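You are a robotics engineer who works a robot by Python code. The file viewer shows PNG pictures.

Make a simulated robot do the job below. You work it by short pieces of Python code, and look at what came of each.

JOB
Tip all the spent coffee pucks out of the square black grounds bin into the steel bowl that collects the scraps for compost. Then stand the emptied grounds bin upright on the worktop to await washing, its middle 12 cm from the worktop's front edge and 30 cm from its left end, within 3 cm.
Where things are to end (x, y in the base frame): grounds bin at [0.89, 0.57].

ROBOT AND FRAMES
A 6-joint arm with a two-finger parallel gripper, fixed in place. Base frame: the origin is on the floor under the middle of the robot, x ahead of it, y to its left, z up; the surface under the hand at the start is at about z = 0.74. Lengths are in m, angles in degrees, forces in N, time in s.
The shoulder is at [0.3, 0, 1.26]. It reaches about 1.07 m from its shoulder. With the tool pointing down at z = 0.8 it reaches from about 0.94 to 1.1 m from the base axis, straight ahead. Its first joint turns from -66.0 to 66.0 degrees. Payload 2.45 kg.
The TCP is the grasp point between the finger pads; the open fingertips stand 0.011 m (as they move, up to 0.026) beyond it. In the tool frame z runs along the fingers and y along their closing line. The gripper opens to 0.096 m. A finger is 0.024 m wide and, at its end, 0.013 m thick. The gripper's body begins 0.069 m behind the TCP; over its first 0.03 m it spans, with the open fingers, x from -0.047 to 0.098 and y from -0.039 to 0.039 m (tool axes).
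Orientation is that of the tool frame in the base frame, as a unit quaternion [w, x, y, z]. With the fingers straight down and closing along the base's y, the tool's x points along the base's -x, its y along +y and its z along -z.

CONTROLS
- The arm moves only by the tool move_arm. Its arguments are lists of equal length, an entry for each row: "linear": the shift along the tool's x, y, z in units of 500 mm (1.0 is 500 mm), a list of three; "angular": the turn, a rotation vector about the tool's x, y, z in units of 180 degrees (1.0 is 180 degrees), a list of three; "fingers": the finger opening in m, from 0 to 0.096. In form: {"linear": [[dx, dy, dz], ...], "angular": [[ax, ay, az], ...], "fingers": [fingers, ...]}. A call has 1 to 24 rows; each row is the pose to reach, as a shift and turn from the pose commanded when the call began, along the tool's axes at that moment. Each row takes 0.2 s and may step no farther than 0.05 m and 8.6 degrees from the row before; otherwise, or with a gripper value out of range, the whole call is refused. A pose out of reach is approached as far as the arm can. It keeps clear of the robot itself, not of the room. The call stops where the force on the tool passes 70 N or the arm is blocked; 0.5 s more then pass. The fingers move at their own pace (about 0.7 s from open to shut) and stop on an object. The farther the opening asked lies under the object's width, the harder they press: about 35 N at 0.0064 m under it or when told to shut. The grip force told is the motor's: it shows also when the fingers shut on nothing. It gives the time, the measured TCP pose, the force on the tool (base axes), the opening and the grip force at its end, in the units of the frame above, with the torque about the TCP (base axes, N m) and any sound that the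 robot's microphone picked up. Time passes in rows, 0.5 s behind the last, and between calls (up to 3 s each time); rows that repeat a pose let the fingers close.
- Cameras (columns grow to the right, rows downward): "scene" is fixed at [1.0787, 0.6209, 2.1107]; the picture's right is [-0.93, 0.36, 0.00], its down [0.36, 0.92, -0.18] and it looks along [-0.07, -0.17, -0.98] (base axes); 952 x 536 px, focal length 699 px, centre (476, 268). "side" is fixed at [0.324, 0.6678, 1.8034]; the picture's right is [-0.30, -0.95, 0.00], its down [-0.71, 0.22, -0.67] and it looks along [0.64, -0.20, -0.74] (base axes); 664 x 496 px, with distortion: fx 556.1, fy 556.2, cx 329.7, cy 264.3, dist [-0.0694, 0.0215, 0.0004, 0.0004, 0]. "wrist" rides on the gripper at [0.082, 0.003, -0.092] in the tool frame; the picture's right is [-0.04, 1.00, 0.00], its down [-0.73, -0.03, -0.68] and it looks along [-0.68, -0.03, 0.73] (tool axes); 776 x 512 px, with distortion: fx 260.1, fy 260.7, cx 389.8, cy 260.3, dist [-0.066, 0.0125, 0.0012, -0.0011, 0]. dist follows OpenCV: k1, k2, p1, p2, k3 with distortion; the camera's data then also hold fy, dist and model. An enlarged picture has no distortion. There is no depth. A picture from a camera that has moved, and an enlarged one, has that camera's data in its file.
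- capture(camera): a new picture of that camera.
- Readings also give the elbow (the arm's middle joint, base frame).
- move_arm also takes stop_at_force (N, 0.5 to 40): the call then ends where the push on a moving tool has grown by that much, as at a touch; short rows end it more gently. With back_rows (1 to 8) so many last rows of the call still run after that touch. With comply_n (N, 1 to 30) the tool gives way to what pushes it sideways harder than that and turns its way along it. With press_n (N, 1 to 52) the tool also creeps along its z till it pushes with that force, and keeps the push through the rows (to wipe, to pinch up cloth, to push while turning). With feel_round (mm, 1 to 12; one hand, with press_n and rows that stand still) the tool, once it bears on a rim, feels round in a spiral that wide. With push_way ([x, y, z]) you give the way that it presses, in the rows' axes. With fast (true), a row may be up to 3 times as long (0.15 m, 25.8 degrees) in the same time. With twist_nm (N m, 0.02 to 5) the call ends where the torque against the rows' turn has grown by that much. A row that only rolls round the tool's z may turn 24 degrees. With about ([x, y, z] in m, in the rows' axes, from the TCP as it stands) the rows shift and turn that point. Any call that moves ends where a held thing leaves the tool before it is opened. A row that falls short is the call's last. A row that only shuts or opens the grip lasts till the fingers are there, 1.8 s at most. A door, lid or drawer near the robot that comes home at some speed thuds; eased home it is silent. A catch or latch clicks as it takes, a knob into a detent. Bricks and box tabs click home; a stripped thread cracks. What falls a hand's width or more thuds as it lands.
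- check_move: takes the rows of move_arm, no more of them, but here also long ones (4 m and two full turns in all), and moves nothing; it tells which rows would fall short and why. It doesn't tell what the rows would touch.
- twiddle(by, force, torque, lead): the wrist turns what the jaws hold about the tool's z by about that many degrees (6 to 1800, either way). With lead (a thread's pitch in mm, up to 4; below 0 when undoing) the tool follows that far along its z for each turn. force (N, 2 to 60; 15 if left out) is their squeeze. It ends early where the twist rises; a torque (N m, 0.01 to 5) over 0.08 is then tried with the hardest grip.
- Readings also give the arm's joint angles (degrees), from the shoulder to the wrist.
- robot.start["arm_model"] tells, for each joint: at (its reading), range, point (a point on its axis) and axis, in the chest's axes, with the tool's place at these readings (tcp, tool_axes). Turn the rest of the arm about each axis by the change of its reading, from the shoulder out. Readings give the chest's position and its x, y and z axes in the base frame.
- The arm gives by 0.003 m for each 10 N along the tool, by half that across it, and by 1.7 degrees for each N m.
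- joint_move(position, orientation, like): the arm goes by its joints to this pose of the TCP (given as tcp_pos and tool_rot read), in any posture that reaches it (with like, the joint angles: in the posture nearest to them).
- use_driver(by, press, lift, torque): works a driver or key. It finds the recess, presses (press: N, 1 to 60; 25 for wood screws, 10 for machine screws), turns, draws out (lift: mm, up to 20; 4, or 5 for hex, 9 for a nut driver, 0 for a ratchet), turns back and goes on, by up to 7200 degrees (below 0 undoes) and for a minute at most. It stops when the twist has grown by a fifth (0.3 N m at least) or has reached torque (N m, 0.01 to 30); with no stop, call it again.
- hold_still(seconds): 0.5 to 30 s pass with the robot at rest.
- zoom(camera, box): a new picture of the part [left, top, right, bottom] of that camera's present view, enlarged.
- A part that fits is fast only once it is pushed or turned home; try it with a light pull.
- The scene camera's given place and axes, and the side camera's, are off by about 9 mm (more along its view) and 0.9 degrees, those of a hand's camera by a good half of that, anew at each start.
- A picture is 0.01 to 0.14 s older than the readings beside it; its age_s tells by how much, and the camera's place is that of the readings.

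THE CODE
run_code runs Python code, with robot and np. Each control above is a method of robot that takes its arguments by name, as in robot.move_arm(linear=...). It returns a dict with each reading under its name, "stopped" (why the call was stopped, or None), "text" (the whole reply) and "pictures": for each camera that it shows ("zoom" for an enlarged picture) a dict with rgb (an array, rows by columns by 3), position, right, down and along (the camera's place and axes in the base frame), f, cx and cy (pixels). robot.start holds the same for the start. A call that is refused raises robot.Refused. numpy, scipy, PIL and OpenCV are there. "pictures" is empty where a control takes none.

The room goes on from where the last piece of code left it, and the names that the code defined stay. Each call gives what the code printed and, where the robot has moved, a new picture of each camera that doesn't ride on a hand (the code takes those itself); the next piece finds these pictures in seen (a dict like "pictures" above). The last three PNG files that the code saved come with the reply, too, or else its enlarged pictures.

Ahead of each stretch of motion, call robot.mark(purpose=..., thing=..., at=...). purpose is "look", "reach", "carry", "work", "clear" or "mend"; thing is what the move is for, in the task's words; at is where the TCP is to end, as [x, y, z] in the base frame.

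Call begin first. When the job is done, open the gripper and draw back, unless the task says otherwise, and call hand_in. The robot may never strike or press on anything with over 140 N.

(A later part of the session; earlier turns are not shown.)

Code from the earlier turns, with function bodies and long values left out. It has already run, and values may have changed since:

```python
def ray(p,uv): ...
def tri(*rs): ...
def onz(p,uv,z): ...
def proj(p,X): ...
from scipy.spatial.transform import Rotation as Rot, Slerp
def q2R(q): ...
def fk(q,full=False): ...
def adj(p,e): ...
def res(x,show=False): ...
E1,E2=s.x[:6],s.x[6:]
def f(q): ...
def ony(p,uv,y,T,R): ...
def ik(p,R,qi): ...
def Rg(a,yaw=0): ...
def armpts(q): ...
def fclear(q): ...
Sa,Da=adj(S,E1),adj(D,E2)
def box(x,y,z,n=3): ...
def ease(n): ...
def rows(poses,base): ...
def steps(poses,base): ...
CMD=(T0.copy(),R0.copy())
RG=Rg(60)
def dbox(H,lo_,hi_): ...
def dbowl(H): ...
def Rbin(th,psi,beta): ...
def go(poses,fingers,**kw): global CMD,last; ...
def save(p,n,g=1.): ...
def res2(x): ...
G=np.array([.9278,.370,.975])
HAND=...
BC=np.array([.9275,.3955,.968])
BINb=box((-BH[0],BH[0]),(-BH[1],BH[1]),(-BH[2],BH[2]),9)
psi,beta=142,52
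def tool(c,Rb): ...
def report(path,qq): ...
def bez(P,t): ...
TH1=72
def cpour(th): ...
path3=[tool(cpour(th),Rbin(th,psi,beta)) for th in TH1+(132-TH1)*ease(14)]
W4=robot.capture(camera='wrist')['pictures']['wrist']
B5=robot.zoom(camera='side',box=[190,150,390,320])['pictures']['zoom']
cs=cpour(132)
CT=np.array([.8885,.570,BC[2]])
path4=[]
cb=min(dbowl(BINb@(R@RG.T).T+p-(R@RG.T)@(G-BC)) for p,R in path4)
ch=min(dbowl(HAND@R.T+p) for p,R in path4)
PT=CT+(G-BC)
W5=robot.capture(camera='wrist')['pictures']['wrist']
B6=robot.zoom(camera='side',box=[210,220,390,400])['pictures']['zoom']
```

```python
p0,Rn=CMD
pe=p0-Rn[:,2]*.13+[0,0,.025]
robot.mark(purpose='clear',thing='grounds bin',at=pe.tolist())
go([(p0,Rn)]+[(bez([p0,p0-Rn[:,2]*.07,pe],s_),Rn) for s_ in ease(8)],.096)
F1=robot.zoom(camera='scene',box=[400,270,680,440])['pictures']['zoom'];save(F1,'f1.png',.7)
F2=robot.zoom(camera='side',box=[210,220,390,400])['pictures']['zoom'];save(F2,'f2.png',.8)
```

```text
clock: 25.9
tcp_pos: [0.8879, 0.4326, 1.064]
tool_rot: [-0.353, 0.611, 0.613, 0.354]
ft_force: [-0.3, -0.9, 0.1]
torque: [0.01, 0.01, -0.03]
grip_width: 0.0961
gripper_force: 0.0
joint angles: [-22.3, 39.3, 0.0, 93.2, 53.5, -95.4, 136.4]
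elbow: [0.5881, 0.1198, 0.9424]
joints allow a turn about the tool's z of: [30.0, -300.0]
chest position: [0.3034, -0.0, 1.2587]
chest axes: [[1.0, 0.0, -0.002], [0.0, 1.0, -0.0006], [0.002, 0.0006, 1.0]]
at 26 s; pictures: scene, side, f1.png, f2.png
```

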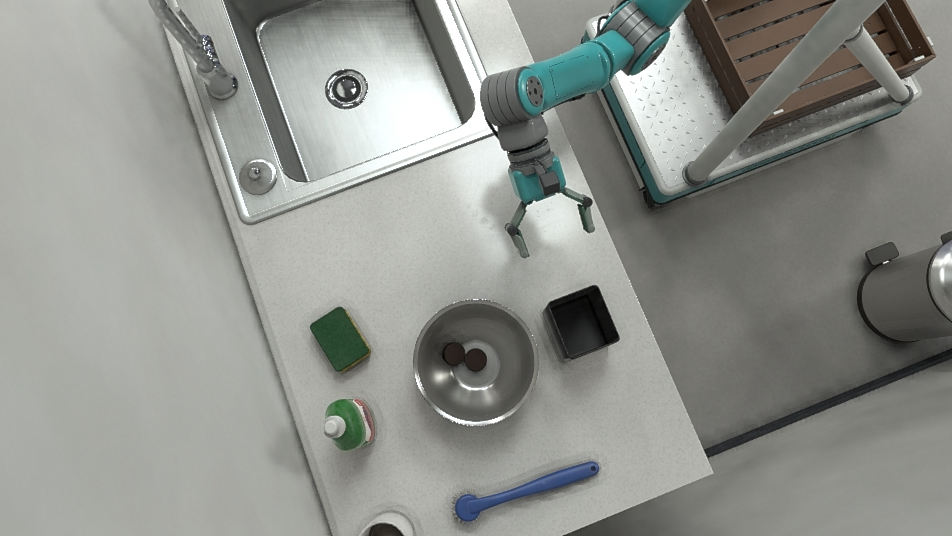

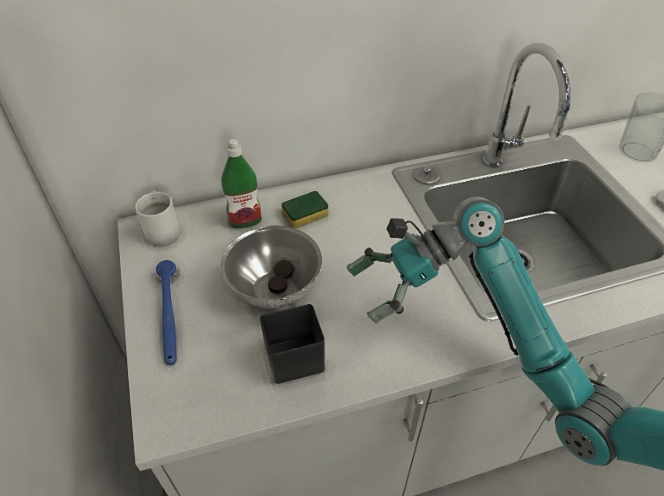

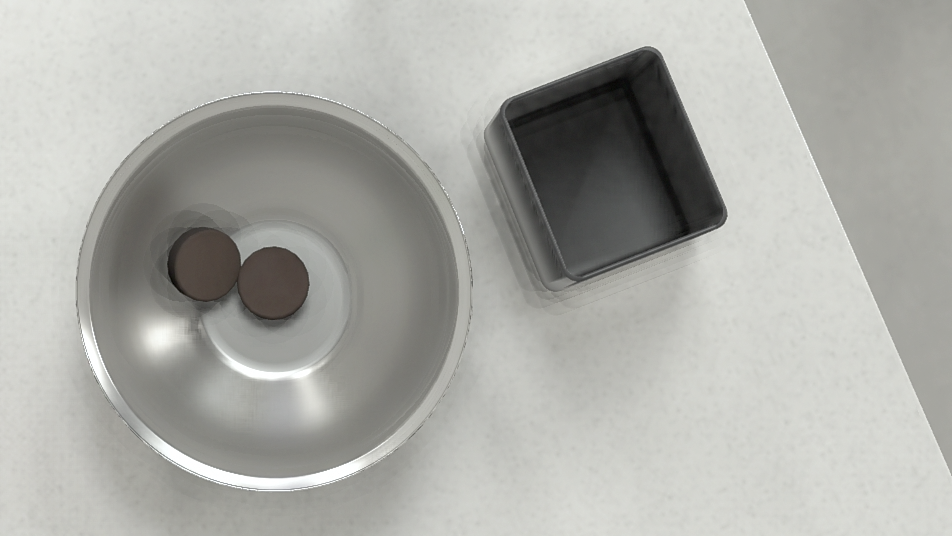

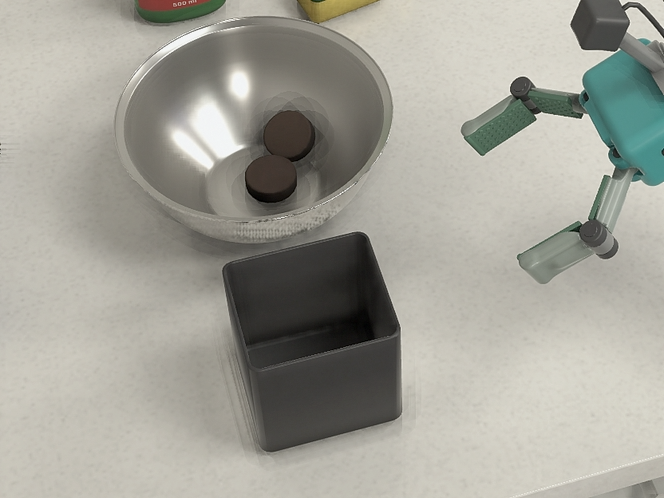

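```python
c=np.mean([onz(adj(F1,E1),uv,1.016) for uv in[(503,102),(654,47),(727,220),(574,282)]],0)
k=onz(Sa,(713,473),.92)
print('bin middle',c,'from front edge',c[0]-k[0],'from left end',k[1]-c[1])
```

```text
bin middle [0.8868 0.5677 1.016 ] from front edge 0.11743625569684846 from left end 0.3019170048209814
at 26 s; pictures: none, as the robot has not moved
```

Request:
hand_in()

```text
Handed in.
```

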